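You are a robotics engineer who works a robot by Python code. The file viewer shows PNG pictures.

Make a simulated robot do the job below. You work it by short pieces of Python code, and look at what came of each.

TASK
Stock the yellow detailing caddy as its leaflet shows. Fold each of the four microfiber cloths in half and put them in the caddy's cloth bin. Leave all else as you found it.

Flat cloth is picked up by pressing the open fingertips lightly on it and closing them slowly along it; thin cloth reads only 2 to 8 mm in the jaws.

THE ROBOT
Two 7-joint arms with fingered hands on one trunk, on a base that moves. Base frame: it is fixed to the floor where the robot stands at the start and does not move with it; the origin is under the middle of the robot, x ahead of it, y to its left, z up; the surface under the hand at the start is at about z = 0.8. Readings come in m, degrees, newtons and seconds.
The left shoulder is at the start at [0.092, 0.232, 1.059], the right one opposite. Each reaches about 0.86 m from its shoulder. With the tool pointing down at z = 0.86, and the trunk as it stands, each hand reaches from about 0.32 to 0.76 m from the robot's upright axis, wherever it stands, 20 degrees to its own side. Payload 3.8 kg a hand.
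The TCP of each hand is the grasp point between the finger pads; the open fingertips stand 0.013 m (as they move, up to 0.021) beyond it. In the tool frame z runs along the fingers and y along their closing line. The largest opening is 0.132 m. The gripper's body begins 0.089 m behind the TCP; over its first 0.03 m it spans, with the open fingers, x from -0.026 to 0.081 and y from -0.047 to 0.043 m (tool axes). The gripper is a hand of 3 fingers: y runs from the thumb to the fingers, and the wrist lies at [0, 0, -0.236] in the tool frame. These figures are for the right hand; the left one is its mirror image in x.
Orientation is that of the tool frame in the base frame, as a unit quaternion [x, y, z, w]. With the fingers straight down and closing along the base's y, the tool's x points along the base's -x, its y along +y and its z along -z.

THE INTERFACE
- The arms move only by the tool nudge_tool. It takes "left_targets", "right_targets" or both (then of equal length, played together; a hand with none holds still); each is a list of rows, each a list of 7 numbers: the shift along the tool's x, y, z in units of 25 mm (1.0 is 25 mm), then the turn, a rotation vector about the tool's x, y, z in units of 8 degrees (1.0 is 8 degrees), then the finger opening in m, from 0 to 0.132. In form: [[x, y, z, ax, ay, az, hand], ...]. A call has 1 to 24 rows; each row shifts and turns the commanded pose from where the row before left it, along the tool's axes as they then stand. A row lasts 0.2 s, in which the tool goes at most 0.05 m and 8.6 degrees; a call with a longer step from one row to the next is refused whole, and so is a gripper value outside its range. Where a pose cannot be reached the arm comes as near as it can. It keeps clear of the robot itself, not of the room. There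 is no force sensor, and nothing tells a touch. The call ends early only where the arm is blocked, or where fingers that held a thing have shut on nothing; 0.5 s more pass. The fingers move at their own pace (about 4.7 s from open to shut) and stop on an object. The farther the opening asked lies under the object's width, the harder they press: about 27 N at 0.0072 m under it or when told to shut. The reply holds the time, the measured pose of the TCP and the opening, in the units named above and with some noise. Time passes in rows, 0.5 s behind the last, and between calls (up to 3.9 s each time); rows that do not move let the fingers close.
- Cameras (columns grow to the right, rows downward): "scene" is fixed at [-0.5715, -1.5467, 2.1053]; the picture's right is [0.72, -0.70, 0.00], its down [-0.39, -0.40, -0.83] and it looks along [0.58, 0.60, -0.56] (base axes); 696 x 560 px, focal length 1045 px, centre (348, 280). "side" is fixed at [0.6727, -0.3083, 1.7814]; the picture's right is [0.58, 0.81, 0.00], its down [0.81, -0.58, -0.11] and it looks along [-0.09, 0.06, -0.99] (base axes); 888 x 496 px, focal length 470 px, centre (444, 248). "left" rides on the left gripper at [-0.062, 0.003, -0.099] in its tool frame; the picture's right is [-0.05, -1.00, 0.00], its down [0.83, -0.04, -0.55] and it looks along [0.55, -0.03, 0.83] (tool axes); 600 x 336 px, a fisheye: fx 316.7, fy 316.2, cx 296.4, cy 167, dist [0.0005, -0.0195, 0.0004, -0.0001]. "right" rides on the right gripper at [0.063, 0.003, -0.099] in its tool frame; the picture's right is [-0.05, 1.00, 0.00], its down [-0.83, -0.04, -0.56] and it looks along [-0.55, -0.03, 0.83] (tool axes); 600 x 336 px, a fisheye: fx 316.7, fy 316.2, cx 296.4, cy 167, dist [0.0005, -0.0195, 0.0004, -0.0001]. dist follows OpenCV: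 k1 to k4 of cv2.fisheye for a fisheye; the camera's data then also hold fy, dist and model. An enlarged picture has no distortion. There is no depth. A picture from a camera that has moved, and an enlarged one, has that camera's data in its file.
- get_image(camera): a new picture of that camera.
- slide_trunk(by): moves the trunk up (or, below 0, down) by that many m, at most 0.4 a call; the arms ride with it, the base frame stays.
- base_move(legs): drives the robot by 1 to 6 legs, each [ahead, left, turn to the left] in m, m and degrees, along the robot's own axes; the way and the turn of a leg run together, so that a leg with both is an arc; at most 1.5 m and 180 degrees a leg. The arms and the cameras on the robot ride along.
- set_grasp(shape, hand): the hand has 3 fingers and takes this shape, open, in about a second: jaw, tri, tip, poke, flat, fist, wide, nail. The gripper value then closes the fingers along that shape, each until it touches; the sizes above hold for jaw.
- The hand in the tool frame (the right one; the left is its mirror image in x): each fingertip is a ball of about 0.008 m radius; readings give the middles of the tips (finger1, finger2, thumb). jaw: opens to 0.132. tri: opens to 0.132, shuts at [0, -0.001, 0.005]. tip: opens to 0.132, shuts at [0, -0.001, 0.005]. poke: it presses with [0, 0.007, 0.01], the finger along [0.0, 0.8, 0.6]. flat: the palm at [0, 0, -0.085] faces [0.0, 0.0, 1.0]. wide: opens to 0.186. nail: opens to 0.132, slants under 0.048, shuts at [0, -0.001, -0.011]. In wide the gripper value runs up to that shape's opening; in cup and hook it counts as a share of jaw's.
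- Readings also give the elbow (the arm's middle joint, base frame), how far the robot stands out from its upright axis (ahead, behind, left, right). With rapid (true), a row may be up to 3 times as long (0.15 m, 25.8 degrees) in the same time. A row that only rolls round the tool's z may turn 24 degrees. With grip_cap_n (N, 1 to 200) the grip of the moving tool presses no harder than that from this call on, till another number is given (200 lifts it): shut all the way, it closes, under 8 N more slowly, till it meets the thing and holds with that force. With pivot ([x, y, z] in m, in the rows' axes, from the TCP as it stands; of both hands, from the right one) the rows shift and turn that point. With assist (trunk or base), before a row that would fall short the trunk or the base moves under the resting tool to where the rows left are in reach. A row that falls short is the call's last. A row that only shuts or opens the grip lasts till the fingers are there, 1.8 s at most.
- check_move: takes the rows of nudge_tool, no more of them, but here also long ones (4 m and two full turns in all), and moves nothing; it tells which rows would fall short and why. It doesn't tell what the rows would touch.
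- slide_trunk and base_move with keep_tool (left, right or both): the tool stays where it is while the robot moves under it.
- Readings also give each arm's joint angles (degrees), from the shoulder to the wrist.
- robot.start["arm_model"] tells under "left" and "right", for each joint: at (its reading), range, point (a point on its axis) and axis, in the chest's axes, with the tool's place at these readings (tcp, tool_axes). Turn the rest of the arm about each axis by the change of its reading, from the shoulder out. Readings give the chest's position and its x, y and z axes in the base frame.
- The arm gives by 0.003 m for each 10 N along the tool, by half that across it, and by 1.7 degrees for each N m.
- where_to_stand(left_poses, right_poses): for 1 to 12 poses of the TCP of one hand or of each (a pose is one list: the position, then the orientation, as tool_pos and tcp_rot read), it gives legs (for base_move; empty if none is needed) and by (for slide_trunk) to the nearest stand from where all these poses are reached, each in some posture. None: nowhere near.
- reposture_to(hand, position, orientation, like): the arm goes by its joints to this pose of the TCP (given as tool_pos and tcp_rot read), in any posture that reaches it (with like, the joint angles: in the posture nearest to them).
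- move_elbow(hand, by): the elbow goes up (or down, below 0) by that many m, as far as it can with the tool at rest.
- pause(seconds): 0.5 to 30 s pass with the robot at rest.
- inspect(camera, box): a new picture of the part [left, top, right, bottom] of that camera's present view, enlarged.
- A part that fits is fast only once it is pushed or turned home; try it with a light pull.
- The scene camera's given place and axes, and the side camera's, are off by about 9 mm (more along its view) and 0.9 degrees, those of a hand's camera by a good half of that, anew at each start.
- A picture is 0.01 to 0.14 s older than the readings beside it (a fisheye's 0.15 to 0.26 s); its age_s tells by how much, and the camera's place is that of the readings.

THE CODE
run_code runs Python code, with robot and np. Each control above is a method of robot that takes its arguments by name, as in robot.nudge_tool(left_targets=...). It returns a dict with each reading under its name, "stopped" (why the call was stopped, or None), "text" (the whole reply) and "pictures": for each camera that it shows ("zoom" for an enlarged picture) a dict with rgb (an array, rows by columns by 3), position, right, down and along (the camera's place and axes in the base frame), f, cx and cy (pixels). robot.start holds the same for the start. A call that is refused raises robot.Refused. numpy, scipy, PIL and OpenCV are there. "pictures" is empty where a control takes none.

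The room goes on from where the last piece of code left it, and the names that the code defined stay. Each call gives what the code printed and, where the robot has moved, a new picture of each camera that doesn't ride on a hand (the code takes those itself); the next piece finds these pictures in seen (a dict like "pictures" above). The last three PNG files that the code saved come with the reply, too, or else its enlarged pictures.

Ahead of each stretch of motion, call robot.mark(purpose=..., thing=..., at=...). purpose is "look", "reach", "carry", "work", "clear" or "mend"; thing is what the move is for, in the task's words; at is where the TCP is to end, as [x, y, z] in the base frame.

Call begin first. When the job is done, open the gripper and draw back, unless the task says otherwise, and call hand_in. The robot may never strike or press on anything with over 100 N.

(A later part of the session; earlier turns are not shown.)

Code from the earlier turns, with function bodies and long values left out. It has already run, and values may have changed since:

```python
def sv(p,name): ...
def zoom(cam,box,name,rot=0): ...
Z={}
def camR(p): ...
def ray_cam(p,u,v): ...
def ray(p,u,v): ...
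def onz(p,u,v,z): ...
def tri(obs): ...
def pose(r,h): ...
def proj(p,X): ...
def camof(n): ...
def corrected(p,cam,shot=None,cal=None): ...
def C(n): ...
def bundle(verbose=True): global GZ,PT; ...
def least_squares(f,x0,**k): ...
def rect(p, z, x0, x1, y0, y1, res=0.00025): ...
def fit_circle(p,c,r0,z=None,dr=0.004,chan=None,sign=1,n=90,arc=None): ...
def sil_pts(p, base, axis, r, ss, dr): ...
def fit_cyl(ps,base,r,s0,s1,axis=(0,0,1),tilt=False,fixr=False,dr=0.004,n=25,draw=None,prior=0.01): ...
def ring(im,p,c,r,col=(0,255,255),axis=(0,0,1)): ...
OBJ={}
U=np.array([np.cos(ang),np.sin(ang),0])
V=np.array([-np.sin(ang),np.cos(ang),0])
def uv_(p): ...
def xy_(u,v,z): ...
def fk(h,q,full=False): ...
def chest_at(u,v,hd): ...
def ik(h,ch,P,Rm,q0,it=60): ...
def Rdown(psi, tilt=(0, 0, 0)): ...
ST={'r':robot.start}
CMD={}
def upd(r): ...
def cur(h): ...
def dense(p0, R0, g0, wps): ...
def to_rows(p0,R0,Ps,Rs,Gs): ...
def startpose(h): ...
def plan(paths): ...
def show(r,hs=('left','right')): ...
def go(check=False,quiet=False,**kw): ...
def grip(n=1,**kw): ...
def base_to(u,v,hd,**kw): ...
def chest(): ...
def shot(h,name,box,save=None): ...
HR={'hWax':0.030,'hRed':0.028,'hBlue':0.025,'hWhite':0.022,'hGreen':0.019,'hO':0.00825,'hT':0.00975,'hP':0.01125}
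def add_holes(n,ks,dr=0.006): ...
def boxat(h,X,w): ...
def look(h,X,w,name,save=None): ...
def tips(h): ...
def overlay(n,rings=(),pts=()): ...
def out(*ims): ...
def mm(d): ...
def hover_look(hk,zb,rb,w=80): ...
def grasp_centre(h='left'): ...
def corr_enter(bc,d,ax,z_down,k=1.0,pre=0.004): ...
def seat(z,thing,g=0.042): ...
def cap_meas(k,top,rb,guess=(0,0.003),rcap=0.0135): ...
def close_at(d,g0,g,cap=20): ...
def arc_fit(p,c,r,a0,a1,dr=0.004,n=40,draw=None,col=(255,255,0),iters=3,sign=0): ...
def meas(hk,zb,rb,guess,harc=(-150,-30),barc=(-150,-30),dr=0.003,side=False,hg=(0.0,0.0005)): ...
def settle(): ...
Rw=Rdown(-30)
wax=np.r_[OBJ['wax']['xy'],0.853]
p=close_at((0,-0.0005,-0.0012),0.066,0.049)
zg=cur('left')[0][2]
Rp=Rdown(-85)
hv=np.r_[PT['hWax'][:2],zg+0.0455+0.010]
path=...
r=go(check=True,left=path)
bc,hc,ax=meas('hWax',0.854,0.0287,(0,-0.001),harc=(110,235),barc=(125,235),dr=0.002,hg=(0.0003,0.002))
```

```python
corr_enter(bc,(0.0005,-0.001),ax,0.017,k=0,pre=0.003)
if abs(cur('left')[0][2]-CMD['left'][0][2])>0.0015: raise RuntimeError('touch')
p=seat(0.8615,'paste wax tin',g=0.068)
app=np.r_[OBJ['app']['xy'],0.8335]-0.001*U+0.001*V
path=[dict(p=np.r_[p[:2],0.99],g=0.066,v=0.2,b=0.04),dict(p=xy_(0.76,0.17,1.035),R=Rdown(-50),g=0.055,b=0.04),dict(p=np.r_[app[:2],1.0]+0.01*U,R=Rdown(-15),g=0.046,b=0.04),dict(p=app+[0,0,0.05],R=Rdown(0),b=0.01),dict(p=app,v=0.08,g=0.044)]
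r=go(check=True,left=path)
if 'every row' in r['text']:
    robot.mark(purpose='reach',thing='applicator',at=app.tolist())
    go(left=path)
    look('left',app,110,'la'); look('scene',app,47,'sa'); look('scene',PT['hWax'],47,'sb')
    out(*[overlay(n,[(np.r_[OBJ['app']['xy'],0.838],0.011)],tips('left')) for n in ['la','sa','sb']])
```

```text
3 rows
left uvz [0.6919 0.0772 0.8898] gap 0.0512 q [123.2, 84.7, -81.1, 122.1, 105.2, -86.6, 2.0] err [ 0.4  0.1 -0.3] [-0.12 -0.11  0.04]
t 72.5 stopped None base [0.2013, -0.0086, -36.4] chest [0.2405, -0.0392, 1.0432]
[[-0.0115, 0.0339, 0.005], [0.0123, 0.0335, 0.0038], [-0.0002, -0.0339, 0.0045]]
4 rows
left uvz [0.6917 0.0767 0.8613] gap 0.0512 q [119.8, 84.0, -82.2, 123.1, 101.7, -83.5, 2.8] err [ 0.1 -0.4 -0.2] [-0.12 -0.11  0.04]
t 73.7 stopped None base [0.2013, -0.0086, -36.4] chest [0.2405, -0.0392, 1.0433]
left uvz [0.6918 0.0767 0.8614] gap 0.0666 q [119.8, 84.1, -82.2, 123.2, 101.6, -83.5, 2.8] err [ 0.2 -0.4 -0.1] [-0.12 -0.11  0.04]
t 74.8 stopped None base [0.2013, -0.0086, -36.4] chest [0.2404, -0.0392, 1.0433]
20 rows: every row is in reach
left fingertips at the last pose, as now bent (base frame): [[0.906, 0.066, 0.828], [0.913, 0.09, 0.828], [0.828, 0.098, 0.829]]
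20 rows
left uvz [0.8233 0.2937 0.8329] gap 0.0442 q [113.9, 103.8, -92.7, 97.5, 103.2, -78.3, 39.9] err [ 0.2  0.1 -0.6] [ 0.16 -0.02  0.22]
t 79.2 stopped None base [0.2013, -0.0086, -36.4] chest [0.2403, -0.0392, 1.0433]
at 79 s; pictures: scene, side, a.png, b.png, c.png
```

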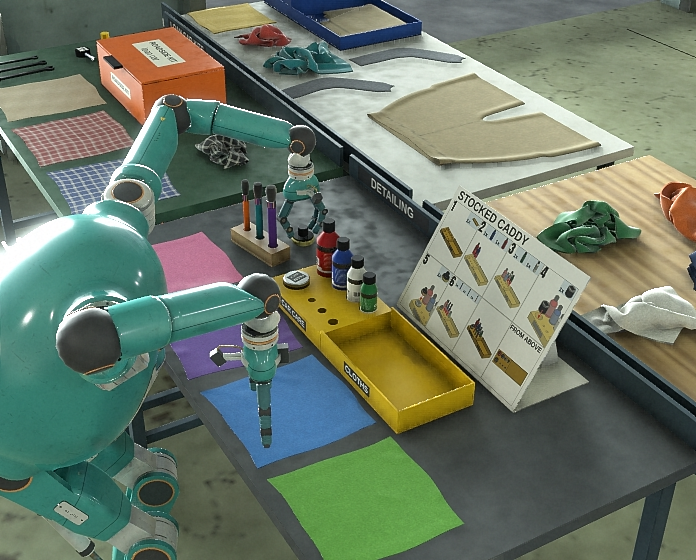

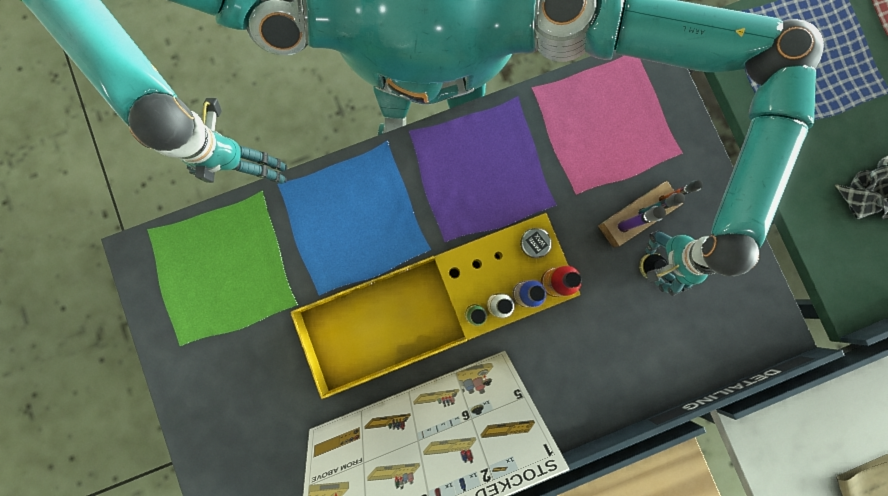

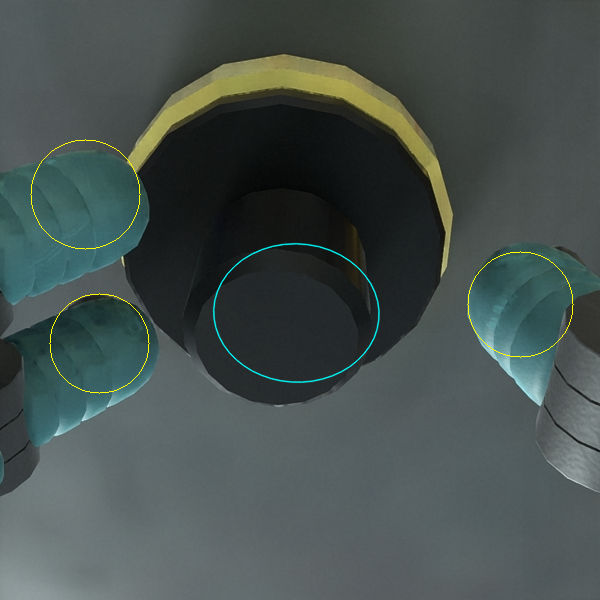

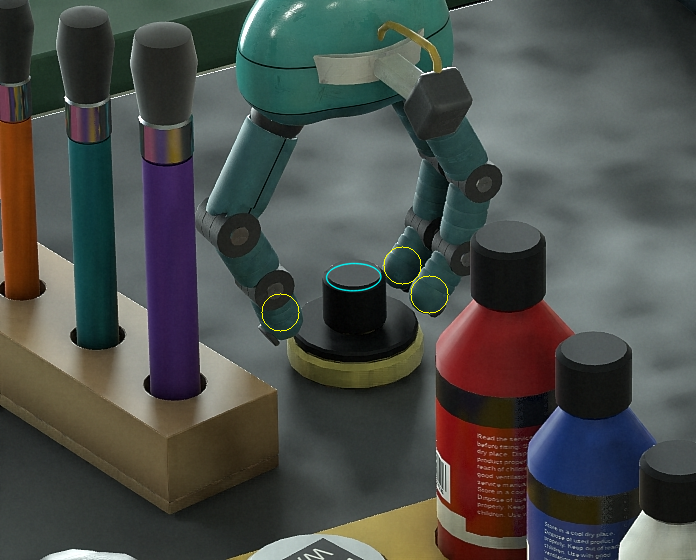

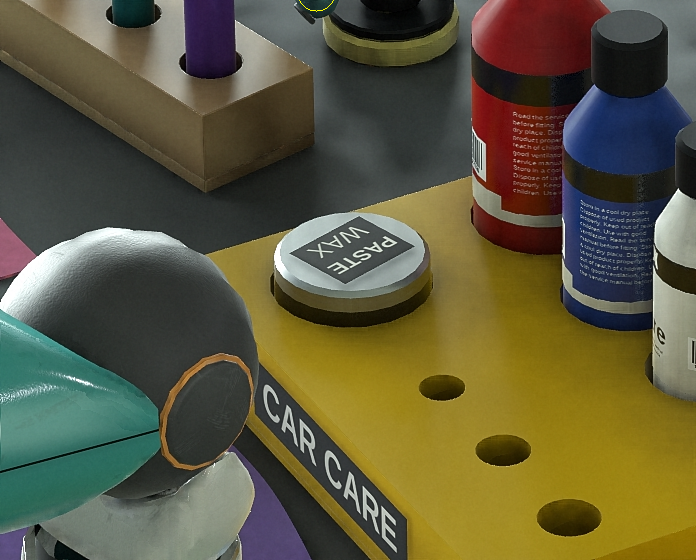

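```python
p=close_at((0.002,0.0015,0.0015),0.032,0.0145,cap=15)
zg=cur('left')[0][2]
i2=Z['sb']['rgb'].copy(); tc,e=arc_fit(C('sb'),np.r_[PT['hWax'][:2],0.8605],0.026,-180,170,dr=0.002,draw=i2); print(mm(tc-PT['hWax']),e)
tgt=np.r_[PT['hWax'][:2],zg+0.0605]-0.0005*U
robot.mark(purpose='carry',thing='applicator',at=tgt.tolist())
path=[dict(p=p+[0,0,0.04],v=0.12,b=0.02),dict(p=np.r_[p[:2],0.985]+0.005*U-0.03*V,R=Rdown(-18),b=0.04,v=0.2),dict(p=xy_(0.76,0.17,1.02),R=Rdown(-50),b=0.04,v=0.2),dict(p=np.r_[tgt[:2],0.99],R=Rdown(-80),b=0.04,v=0.2),dict(p=tgt+[0,0,0.008],R=Rdown(-85),v=0.12)]
r=go(check=True,left=path)
if 'every row' in r['text'] and ST['r']['left_finger_gap']>0.0155:
    go(left=path); print(ST['r']['left_fingertips'])
    look('left',tgt-[0,0,0.03],100,'la'); look('scene',tgt-[0,0,0.02],47,'sa')
    out(*[overlay(n,[(np.r_[PT['hWax'][:2],0.8605],0.026),(np.r_[PT['hWax'][:2],0.8685],0.026,(255,0,255))]) for n in ['la','sa']],i2)
```

```text
left uvz [0.8253 0.2954 0.8353] gap 0.0202 q [113.9, 103.7, -92.3, 97.0, 103.3, -78.7, 39.5] err [0.2 0.3 0.3] [ 0.16 -0.02  0.22]
t 81.9 stopped None base [0.2013, -0.0086, -36.4] chest [0.2404, -0.0392, 1.0433]
[[-0.0118, 0.0151, 0.0045], [0.0109, 0.0185, 0.005], [-0.0006, -0.0171, 0.003]]
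[-0.  -2.3 15. ] 0.600060345031718
18 rows: every row is in reach
left fingertips at the last pose, as now bent (base frame): [[0.676, -0.105, 0.9], [0.699, -0.111, 0.899], [0.692, -0.075, 0.901]]
18 rows
left uvz [0.6918 0.0762 0.9039] gap 0.0192 q [124.1, 84.5, -79.7, 121.3, 106.7, -88.6, 1.8] err [0.4 0.1 0.1] [-0.01 -0.11 -0.08]
t 86.0 stopped None base [0.2013, -0.0086, -36.4] chest [0.2404, -0.0391, 1.0435]
[[-0.0117, 0.0147, 0.0052], [0.0109, 0.0185, 0.005], [-0.0006, -0.0171, 0.003]]
at 86 s; pictures: scene, side, a.png, b.png, c.png
```

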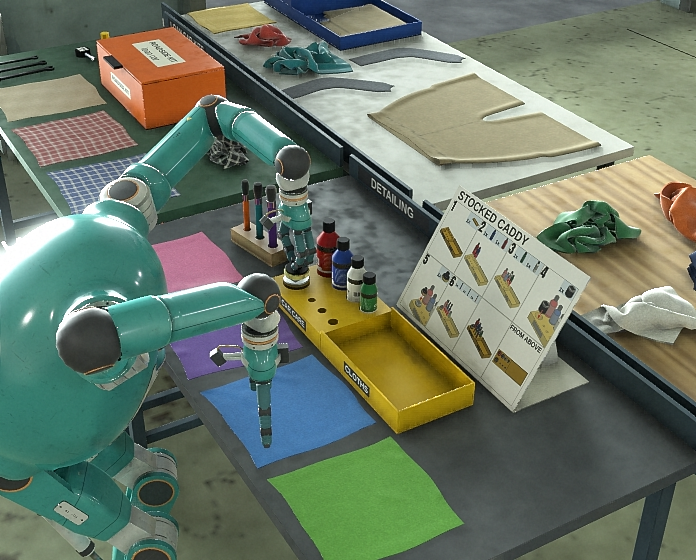

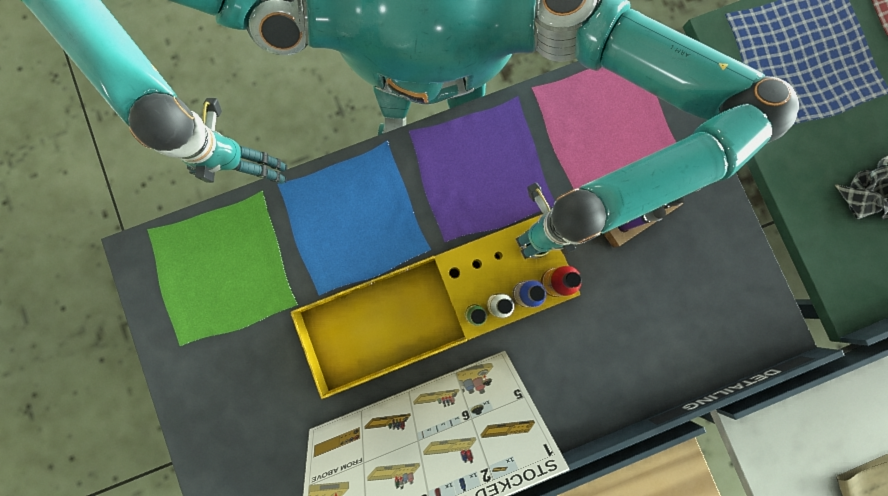

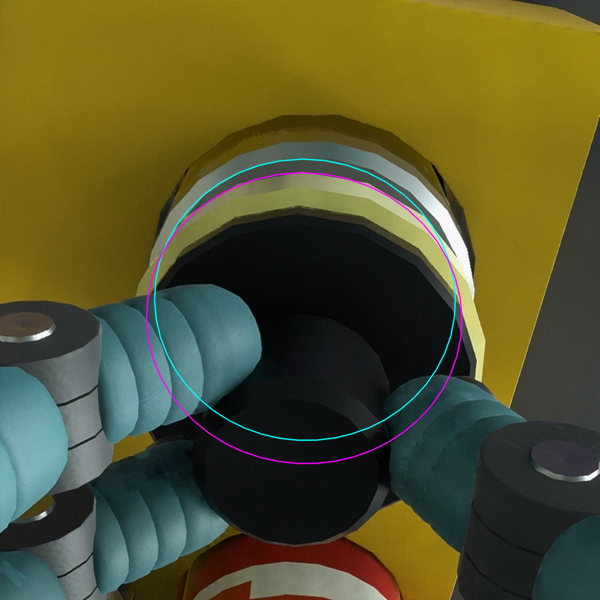

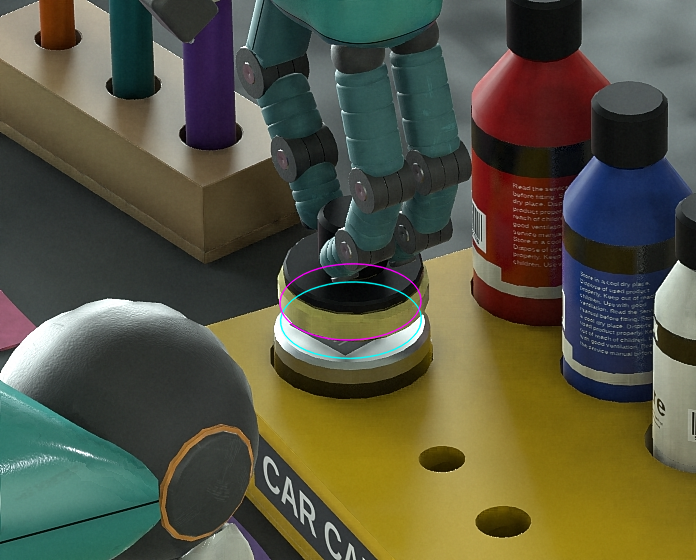

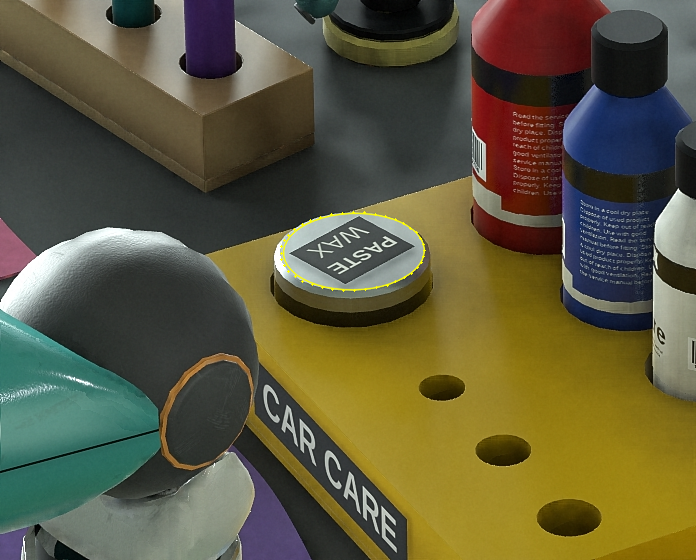

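```python
p=CMD['left'][0]-[0,0,0.0093]
go(left=[dict(p=p,v=0.03)])
robot.mark(purpose='clear',thing='applicator',at=(p+[0,0,0.05]).tolist())
grip(left=0.036)
Rb=Rdown(10); yb=Rb.apply([0,1,0])
bo=np.r_[OBJ['O']['xy'],0.918]+0.001*U+0.002*V-0.0022*yb
path=[dict(p=np.r_[p[:2],0.98],g=0.038,v=0.2,b=0.04),dict(p=xy_(0.68,0.2,1.03),R=Rdown(-38),b=0.05),dict(p=np.r_[bo[:2],1.025],R=Rb,b=0.025),dict(p=bo,v=0.1,g=0.034)]
r=go(check=True,left=path)
if 'every row' in r['text']:
    robot.mark(purpose='reach',thing='orange brush',at=bo.tolist())
    go(left=path)
    look('left',bo+[0,0,0.01],120,'la'); look('scene',bo,47,'sa'); look('side',bo-[0,0,0.03],42,'da')
    out(*[overlay(n,[(np.r_[OBJ['O']['xy'],0.913],0.0068),(np.r_[PT['Otop'][:2],0.9685],0.0068)],tips('left')) for n in ['la','sa','da']])
```

```text
2 rows
left uvz [0.6916 0.0765 0.8944] gap 0.0189 q [123.0, 84.5, -80.0, 121.8, 105.6, -87.6, 2.0] err [ 0.3  0.5 -0.1] [-0.01 -0.11 -0.08]
t 86.7 stopped None base [0.2013, -0.0086, -36.4] chest [0.2403, -0.0391, 1.0435]
left uvz [0.6917 0.0766 0.8941] gap 0.0362 q [123.0, 84.5, -80.0, 121.8, 105.6, -87.6, 2.0] err [ 0.4  0.5 -0.4] [-0.01 -0.11 -0.08]
t 88.0 stopped None base [0.2013, -0.0086, -36.4] chest [0.2404, -0.0391, 1.0434]
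22 rows: every row is in reach
left fingertips at the last pose, as now bent (base frame): [[0.794, 0.164, 0.913], [0.796, 0.188, 0.913], [0.742, 0.179, 0.914]]
22 rows
left uvz [0.7034 0.3565 0.9171] gap 0.0352 q [127.5, 128.8, -90.3, 118.3, 105.4, -94.4, 49.6] err [-0.7  0.2 -0.9] [-0.01 -0.16  0.14]
t 92.8 stopped None base [0.2013, -0.0086, -36.4] chest [0.2404, -0.0391, 1.0435]
at 93 s; pictures: scene, side, a.png, b.png, c.png
```

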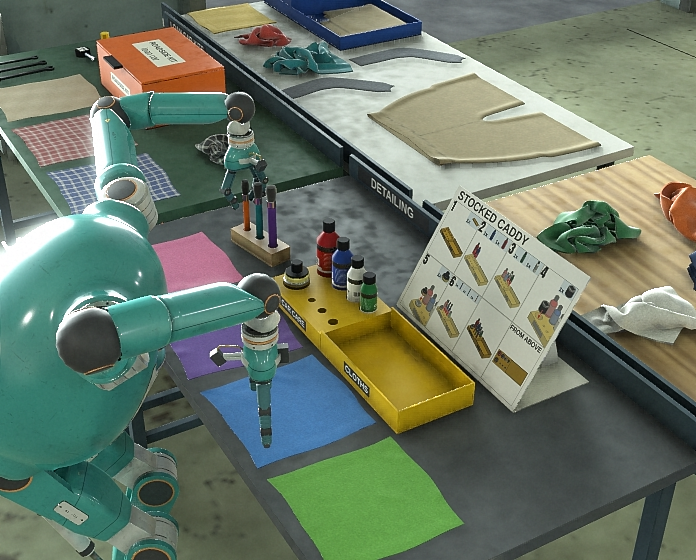

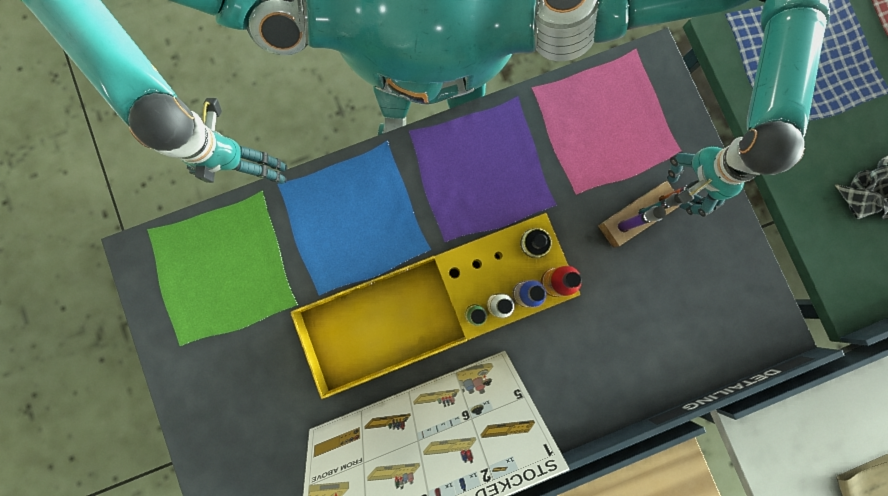

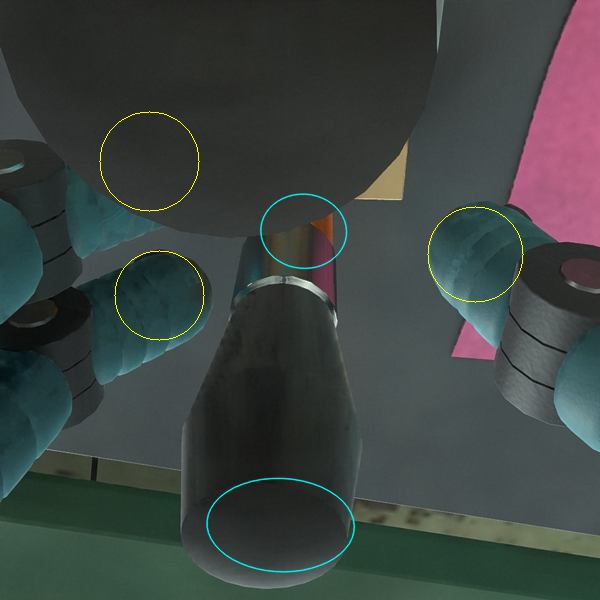

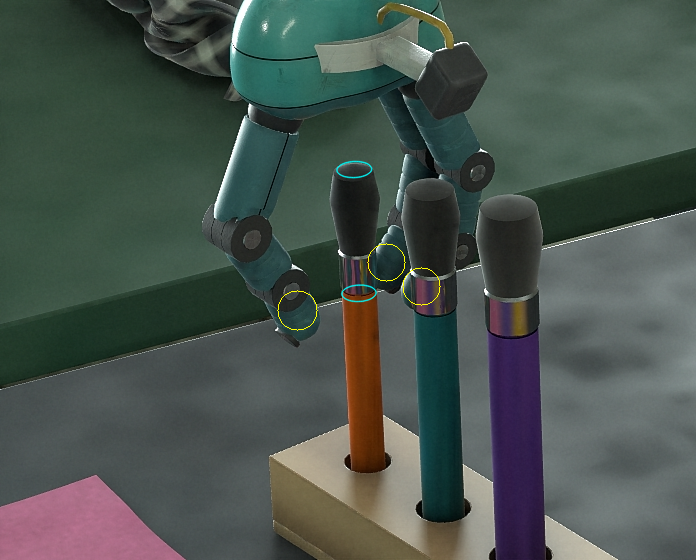

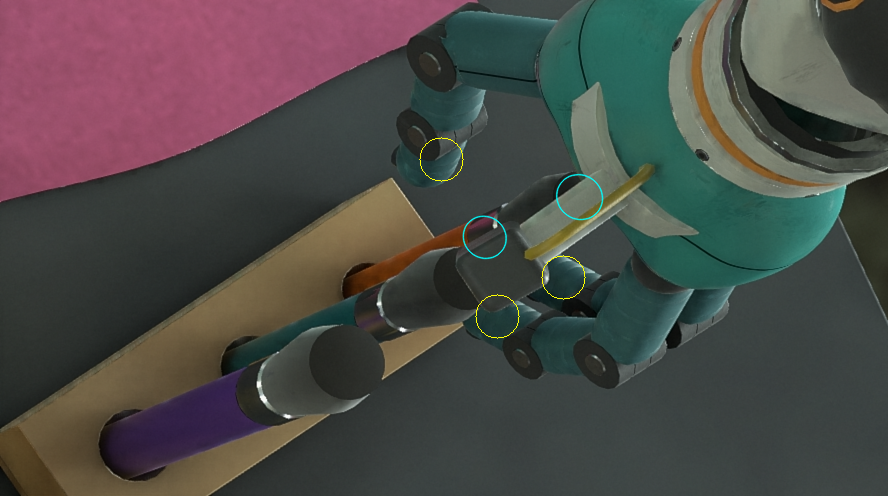

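```python
d=uv_(0.002*yb+0.001*Rb.apply([1,0,0]))
p=close_at((d[0],d[1],0.0),0.022,0.002,cap=12)
zg=cur('left')[0][2]
look('left',bo+[0,0,0.01],120,'la'); look('scene',bo-[0,0,0.02],47,'sa')
out(*[overlay(n,[]) for n in ['la','sa']])
```

```text
left uvz [0.7054 0.3576 0.918 ] gap 0.0045 q [127.4, 128.7, -90.2, 117.7, 105.4, -94.5, 49.3] err [-0.5 -0.   0. ] [-0.09 -0.24  0.14]
t 95.6 stopped None base [0.2013, -0.0086, -36.4] chest [0.2404, -0.0391, 1.0435]
[[-0.012, 0.0104, 0.0048], [0.0119, 0.0096, 0.0046], [0.0008, -0.0089, 0.003]]
at 96 s; pictures: scene, side, a.png, b.png
```

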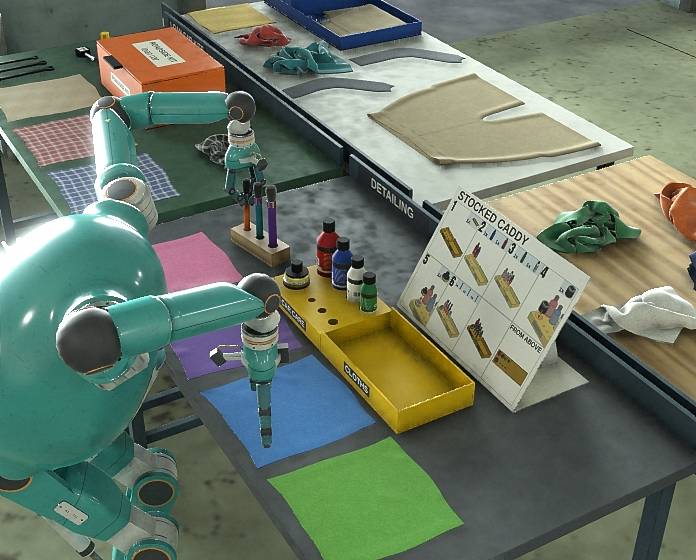

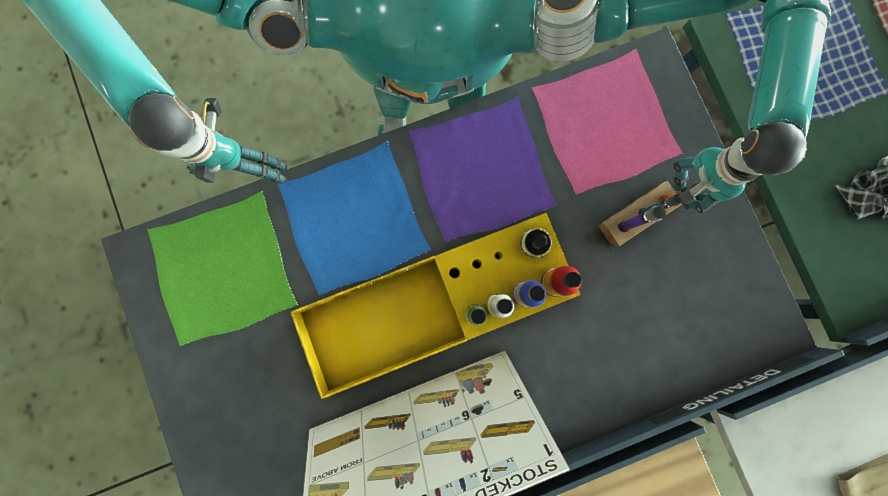

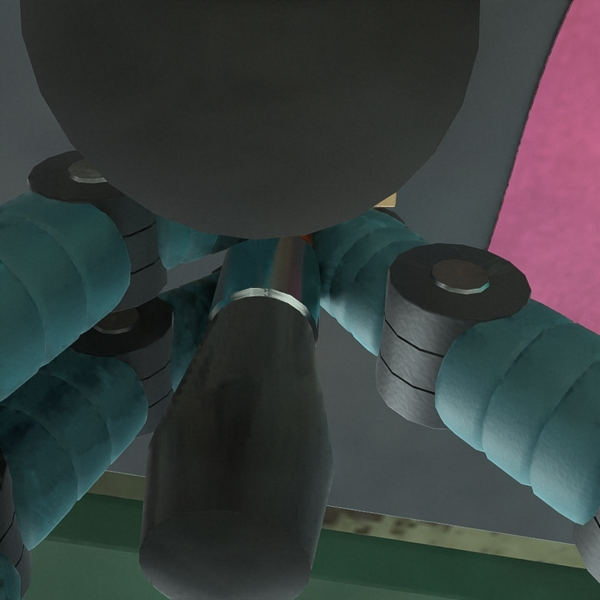

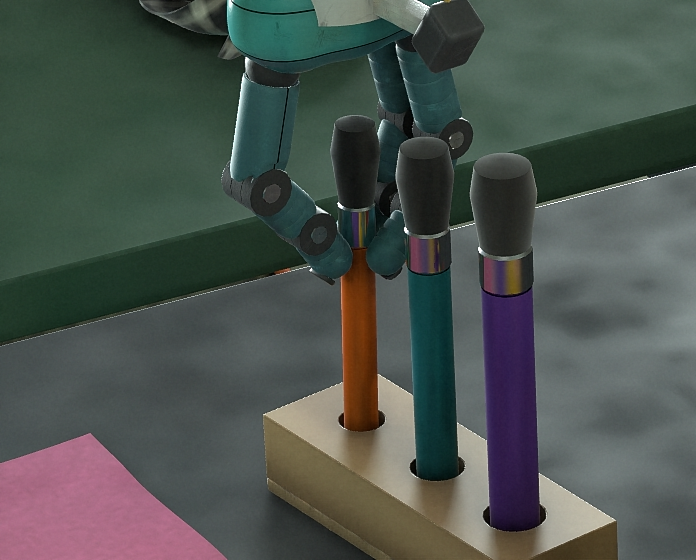

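```python
robot.mark(purpose='carry',thing='orange brush',at=[*PT['hO'][:2],zg])
hv=np.r_[PT['hO'][:2],zg+0.055]-0.003*U-0.0005*V
zc=zg+0.068
path=[dict(p=p+[0,0,0.068],v=0.09,b=0.025),dict(p=np.r_[p[:2],zc]-0.085*yb,b=0.04,v=0.18),dict(p=xy_(0.615,-0.003,zc),R=Rdown(0),b=0.05,v=0.22),dict(p=hv+[0,0,0.008],b=0.01,v=0.12),dict(p=hv,v=0.05)]
r=go(check=True,left=path)
if 'every row' in r['text']:
    go(left=path); settle(); print(ST['r']['left_fingertips'])
    hover_look('hO',0.86,0.0068,w=45)
```

```text
18 rows: every row is in reach
left fingertips at the last pose, as now bent (base frame): [[0.671, -0.18, 0.968], [0.677, -0.157, 0.968], [0.656, -0.164, 0.97]]
18 rows
left uvz [ 0.6845 -0.0022  0.9727] gap 0.0045 q [128.6, 69.3, -71.1, 108.7, 111.0, -99.1, 93.8] err [ 0.1  0.2 -0.3] [0.25 0.05 0.22]
t 99.7 stopped None base [0.2013, -0.0086, -36.4] chest [0.2404, -0.0391, 1.0434]
[[-0.0121, 0.0091, 0.004], [0.0117, 0.0089, 0.0055], [0.0008, -0.0089, 0.003]]
at 100 s; pictures: scene, side, a.png, b.png, c.png
```

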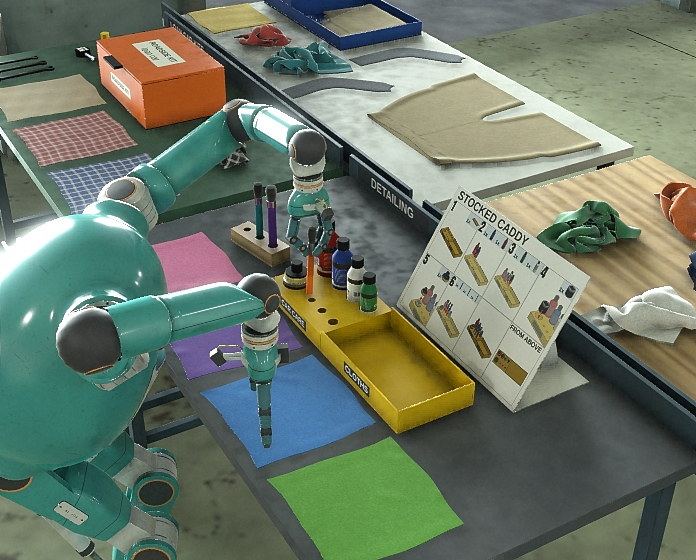

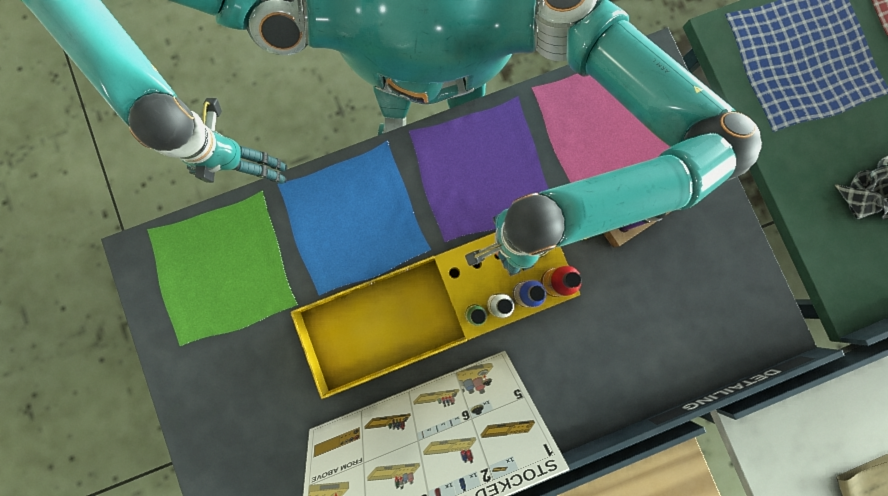

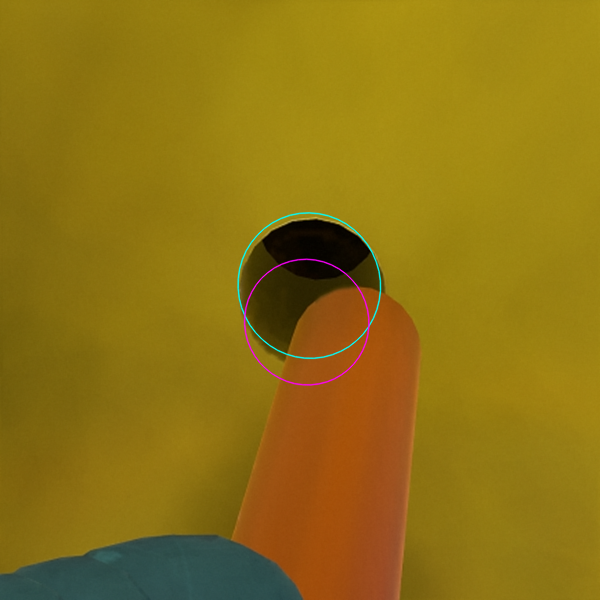

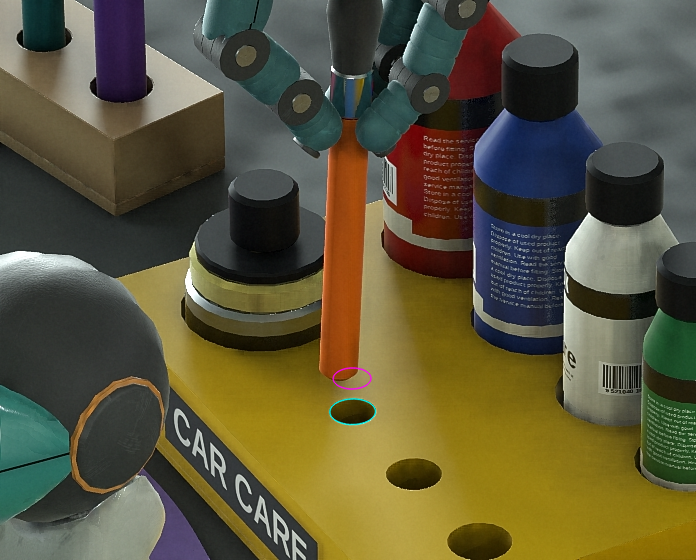

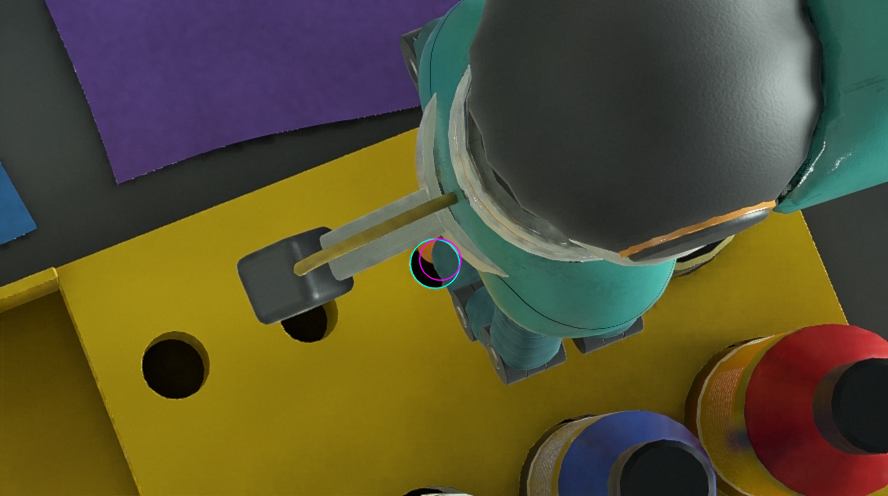

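```python
def chroma_img(p,col):
    f=p['rgb'].astype(float)+4; c=f/f.sum(2,keepdims=True); col=np.array(col,float); col/=col.sum()
    s=np.exp(-(np.linalg.norm(c-col,axis=2)/0.11)**2)*255
    q=dict(p); q.pop('_sm',None); q['rgb']=np.repeat(s[...,None],3,2); return q
def brush_meas(hk,rb,pix_l,pix_s,guess,zb=0.862,harc=(-170,-10)):
    im=Z['la']['rgb'].copy(); i2=Z['sa']['rgb'].copy(); pl=C('la'); ps=C('sa')
    hc,e=arc_fit(pl,PT[hk]+0.0007*V,HR[hk],*harc,dr=0.0018,draw=im,col=(0,255,255),sign=1); print('hole',mm(hc-PT[hk]),round(e,2))
    pl['position']=pl['position']-(hc-PT[hk])
    ql=chroma_img(pl,Z['la']['rgb'][pix_l[1]-4:pix_l[1]+4,pix_l[0]-4:pix_l[0]+4].mean((0,1))+4); qs=chroma_img(ps,Z['sa']['rgb'][pix_s[1]-3:pix_s[1]+3,pix_s[0]-3:pix_s[0]+3].mean((0,1))+4)
    c=np.r_[PT[hk][:2],zb]+guess[0]*U+guess[1]*V
    for it in range(3):
        a,e1=arc_fit(ql,c,rb,-160,-20,dr=0.003,sign=-1,draw=im if it==2 else None); b,e2=arc_fit(qs,c,rb,-180,-55,dr=0.003,sign=-1,draw=i2 if it==2 else None)
        c,res=tri([(pl,*proj(pl,a)[0]),(ps,*proj(ps,b)[0])])
    print('foot-hole',mm(c-PT[hk]),res,round(e1,2),round(e2,2))
    gc,rr=grasp_centre(); gc=gc-(hc-PT[hk]); ax=gc-c; ax/=np.linalg.norm(ax); print('grasp r',round(rr,4),'lean by grasp',np.degrees(uv_(ax)[:2]))
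    b,r,ax2,e=fit_cyl([ql,qs],c,rb,[0.006,0.01],[0.035,0.085],axis=ax,tilt=True,fixr=True,dr=0.002,draw=[im,i2],prior=0.0003); print('sil',mm(b-PT[hk]),'lean',np.degrees(uv_(ax2)[:2]),e)
    out(im,i2); return c+(hc-PT[hk]),uv_(c-PT[hk]),ax,ax2
bc,d,ax,ax2=brush_meas('hO',0.0066,(350,370),(340,330),(-0.005,0.0015))
```

```text
hole [-0.4  0.8  0. ] 0.06
foot-hole [-5.   0.1 19.2] [0.0, 0.0] 0.1 0.22
grasp r 0.0049 lean by grasp [ 3.5956 -0.7405]
sil [-5.1 -0.3 19.2] lean [ 3.0482 -0.1283] 0.231761014292722
at 100 s; pictures: a.png, b.png
```

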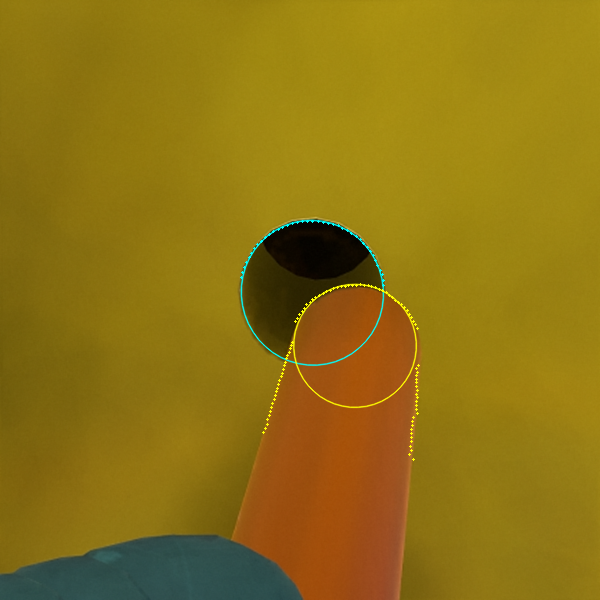

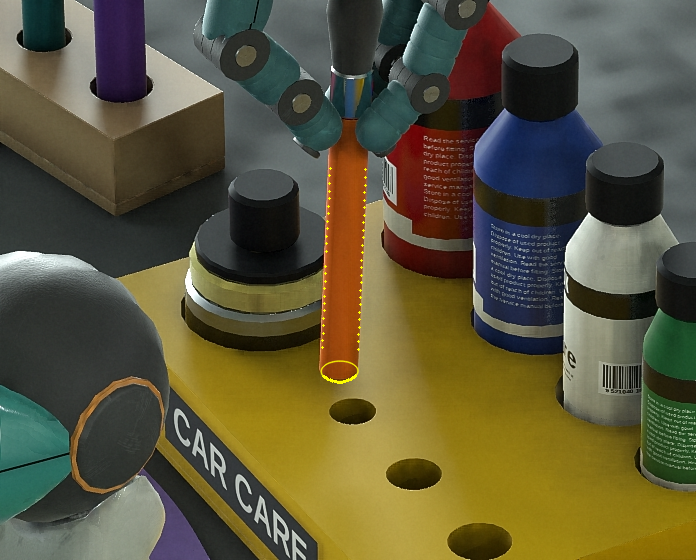

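```python
axm=(ax+2*ax2); axm/=np.linalg.norm(axm)
z_seat=CMD['left'][0][2]-(bc[2]-0.0008-0.806)
corr_enter(bc,d,axm,d[2]+0.007,k=1,pre=d[2]-0.006)
look('left',PT['hO'],45,'la'); look('scene',PT['hO']+[0,0,0.04],47,'sa'); out(overlay('la'),overlay('sa')); print(z_seat)
```

```text
5 rows
left uvz [ 0.6842 -0.0019  0.9463] gap 0.0045 q [127.4, 70.3, -73.3, 114.1, 106.3, -94.7, 96.4] err [ 0.8 -0.3 -0.5] [-0.2  -0.13  0.29]
t 101.5 stopped None base [0.2013, -0.0086, -36.4] chest [0.2405, -0.0392, 1.0432]
[[-0.0121, 0.0091, 0.004], [0.0117, 0.0089, 0.0055], [0.0008, -0.0089, 0.003]]
0.9150973362944751
at 102 s; pictures: scene, side, a.png, b.png
```

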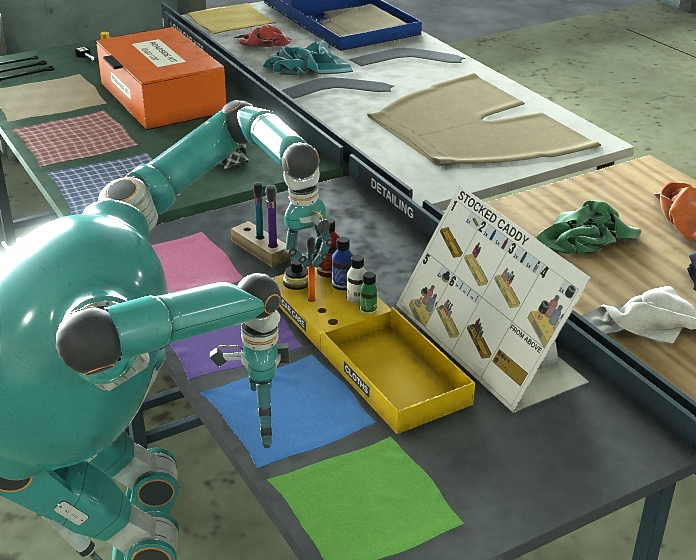

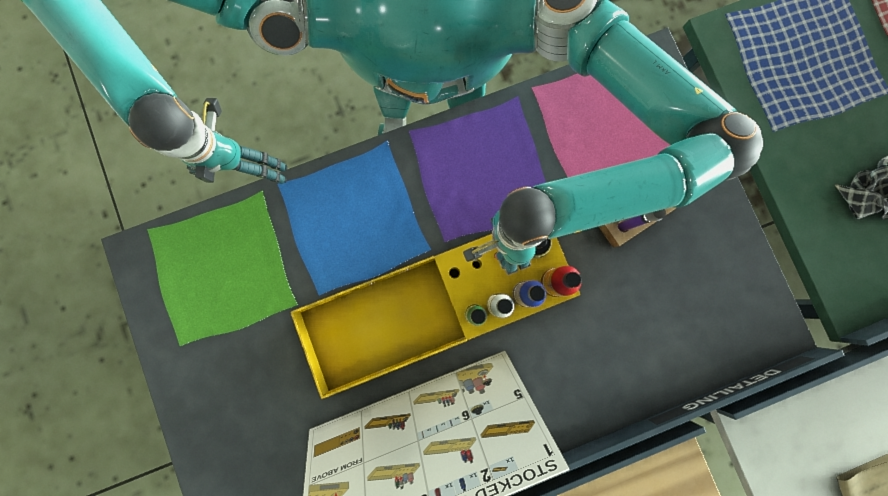

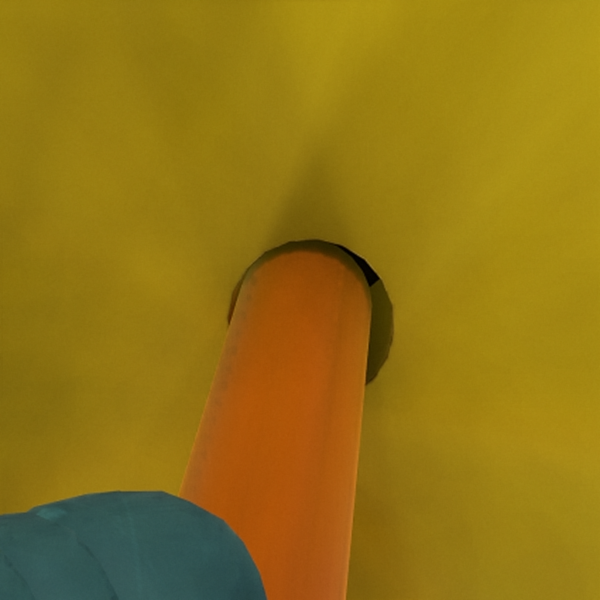

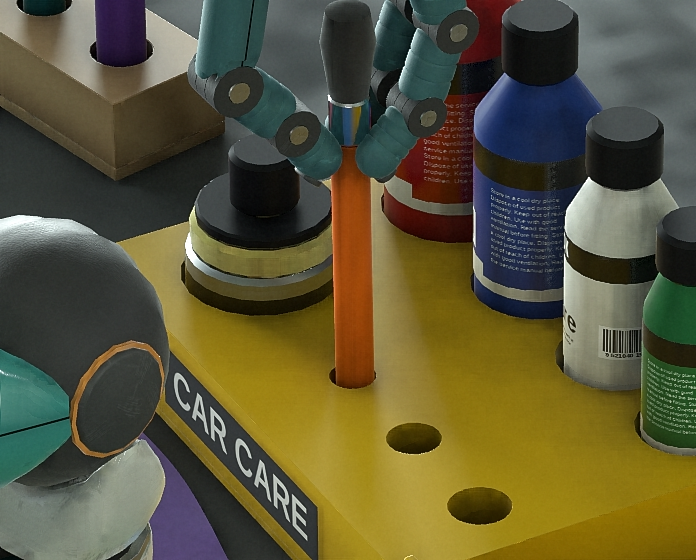

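```python
p=CMD['left'][0]-0.0008*U; p[2]=z_seat
go(left=[dict(p=p,v=0.05)])
robot.mark(purpose='clear',thing='orange brush',at=(p+[0,0,0.09]).tolist())
grip(left=0.03)
bt=np.r_[OBJ['T']['xy'],0.925]+0.0005*U+0.0028*V-0.0002*yb+0.0005*U
path=[dict(p=np.r_[p[:2],1.015],g=0.034,v=0.16,b=0.025),dict(p=np.r_[bt[:2],1.04],R=Rb,g=0.038,b=0.025),dict(p=bt,v=0.1,g=0.036)]
r=go(check=True,left=path)
if 'every row' in r['text']:
    robot.mark(purpose='reach',thing='teal brush',at=bt.tolist())
    go(left=path)
    look('left',bt+[0,0,0.01],120,'la'); look('scene',bt,47,'sa'); look('scene',PT['hO']+[0,0,0.05],47,'sb')
    out(*[overlay(n,[(np.r_[OBJ['T']['xy'],0.92],0.008),(np.r_[PT['Ttop'][:2],0.9798],0.008)],tips('left')) for n in ['la','sa','sb']])
```

```text
4 rows
left uvz [ 0.6827 -0.0016  0.915 ] gap 0.0045 q [124.1, 70.2, -74.4, 116.5, 103.0, -91.8, 97.6] err [ 0.2  0.2 -0.1] [-0.04 -0.15  0.3 ]
t 102.8 stopped None base [0.2013, -0.0086, -36.4] chest [0.2404, -0.0392, 1.0432]
left uvz [ 0.6827 -0.0016  0.9149] gap 0.0307 q [124.1, 70.3, -74.4, 116.5, 103.0, -91.8, 97.6] err [ 0.2  0.2 -0.2] [-0.2  -0.13  0.29]
t 103.7 stopped None base [0.2013, -0.0086, -36.4] chest [0.2404, -0.0392, 1.0432]
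18 rows: every row is in reach
left fingertips at the last pose, as now bent (base frame): [[0.791, 0.114, 0.919], [0.792, 0.138, 0.919], [0.745, 0.129, 0.92]]
18 rows
left uvz [0.7161 0.3078 0.9245] gap 0.0358 q [118.7, 121.4, -80.5, 118.6, 108.4, -92.5, 57.3] err [ 0.  -0.1 -0.5] [ 0.08 -0.08  0.14]
t 108.0 stopped None base [0.2013, -0.0086, -36.4] chest [0.2404, -0.0391, 1.0435]
at 108 s; pictures: scene, side, a.png, b.png, c.png
```

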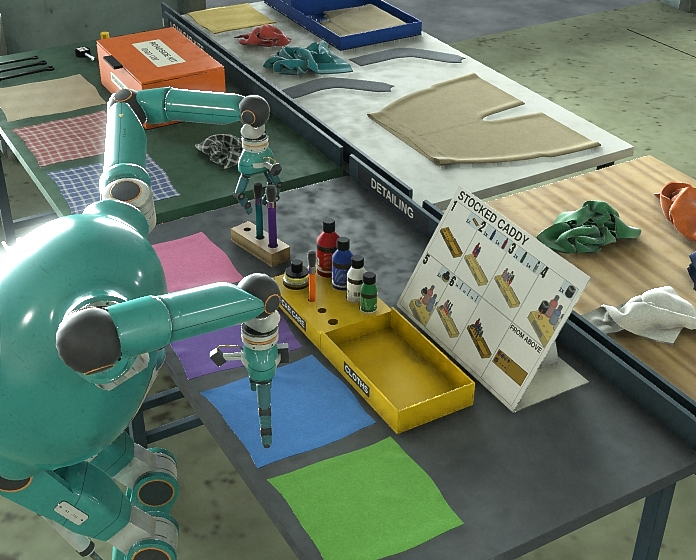

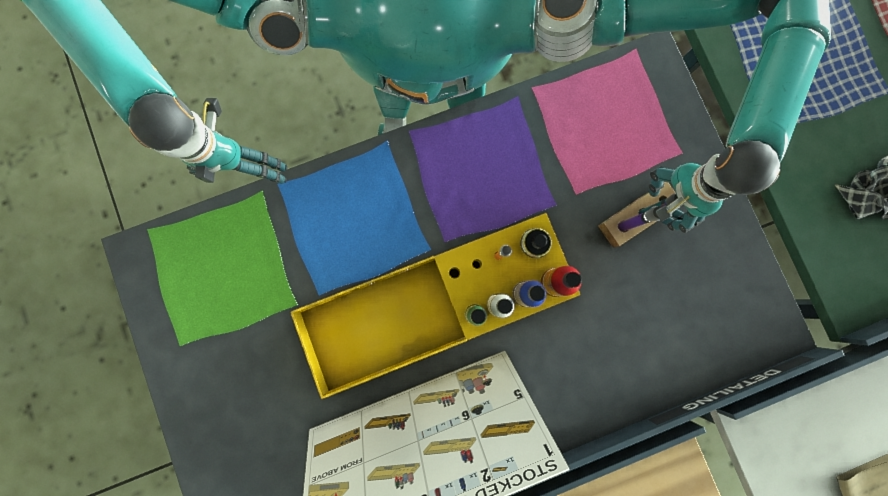

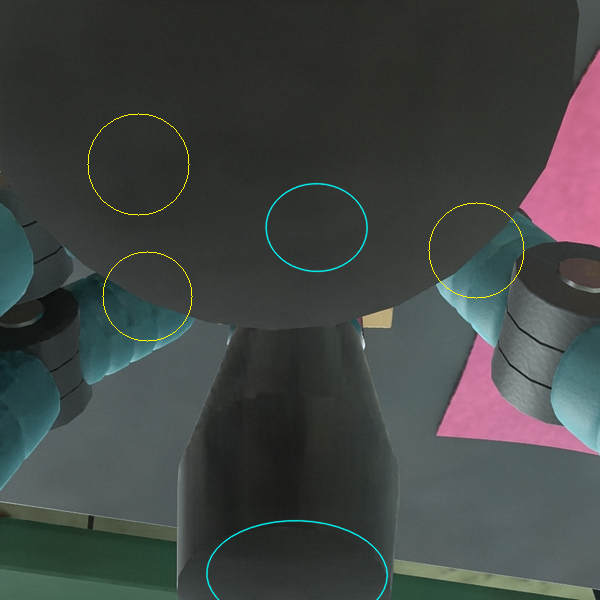

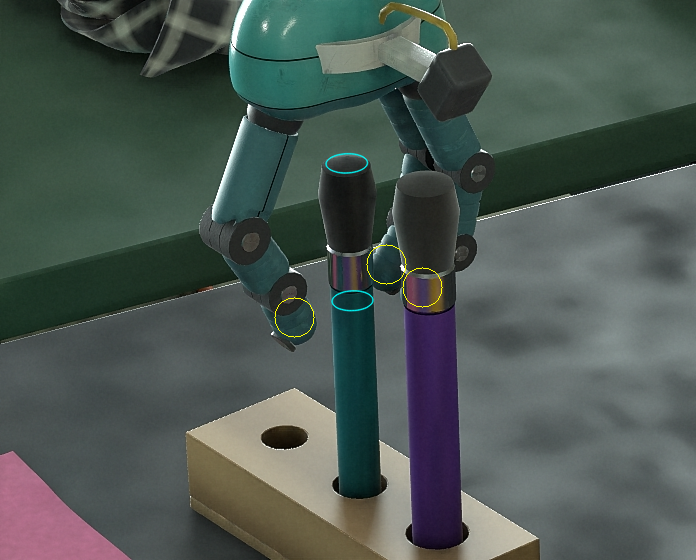

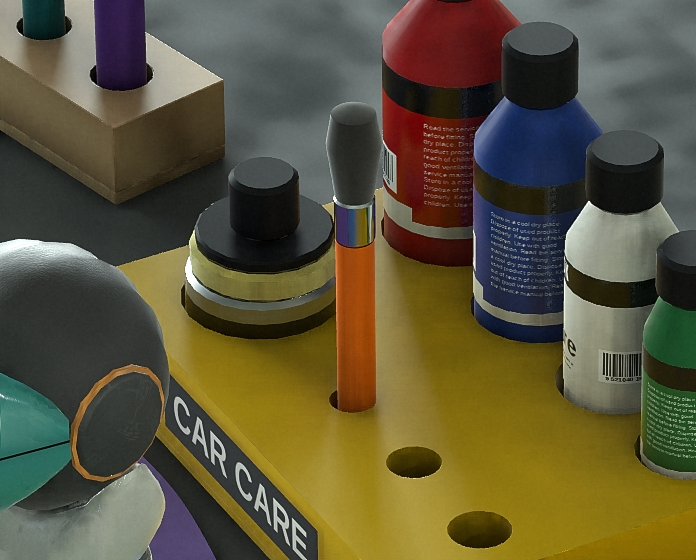

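```python
d=uv_(-0.001*yb)
p=close_at((d[0],d[1],0.0),0.024,0.004,cap=12)
zg=cur('left')[0][2]
def brush_carry(hk,thing,p,zg,rb,du=-0.002):
    robot.mark(purpose='carry',thing=thing,at=[*PT[hk][:2],zg-0.003])
    hv=np.r_[PT[hk][:2],zg+0.048]+du*U-0.0005*V
    zc=zg+0.064
    path=[dict(p=p+[0,0,0.066],v=0.09,b=0.025),dict(p=np.r_[p[:2],zc]-0.10*yb,b=0.04,v=0.18),dict(p=xy_(0.605,uv_(hv)[1],zc),R=Rdown(0),b=0.045,v=0.22),dict(p=hv+[0,0,0.008],b=0.01,v=0.12),dict(p=hv,v=0.05)]
    r=go(check=True,left=path)
    if 'every row' in r['text']:
        go(left=path); settle(); print(ST['r']['left_fingertips'])
        hover_look(hk,0.858,rb,w=45)
if ST['r']['left_finger_gap']>0.005: brush_carry('hT','teal brush',p,zg,0.0081)
```

```text
left uvz [0.7145 0.3079 0.9244] gap 0.0099 q [118.7, 121.6, -80.5, 118.9, 108.4, -92.5, 57.4] err [-0.5  0.2 -0.6] [ 0.08 -0.08  0.14]
t 111.0 stopped None base [0.2013, -0.0086, -36.4] chest [0.2404, -0.0391, 1.0435]
[[-0.0122, 0.01, 0.005], [0.0124, 0.0147, 0.0038], [0.0, -0.0111, 0.0029]]
19 rows: every row is in reach
left fingertips at the last pose, as now bent (base frame): [[0.661, -0.225, 0.967], [0.67, -0.203, 0.968], [0.643, -0.208, 0.969]]
19 rows
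left uvz [ 0.6861 -0.0478  0.972 ] gap 0.009 q [130.2, 61.4, -72.7, 102.2, 109.6, -98.5, 94.9] err [ 0.8  0.1 -0.4] [0.   0.   0.31]
t 115.1 stopped None base [0.2013, -0.0086, -36.4] chest [0.2405, -0.0391, 1.0434]
[[-0.0122, 0.01, 0.005], [0.0118, 0.0126, 0.0041], [0.0, -0.0111, 0.0029]]
at 116 s; pictures: scene, side, a.png, b.png, c.png
```

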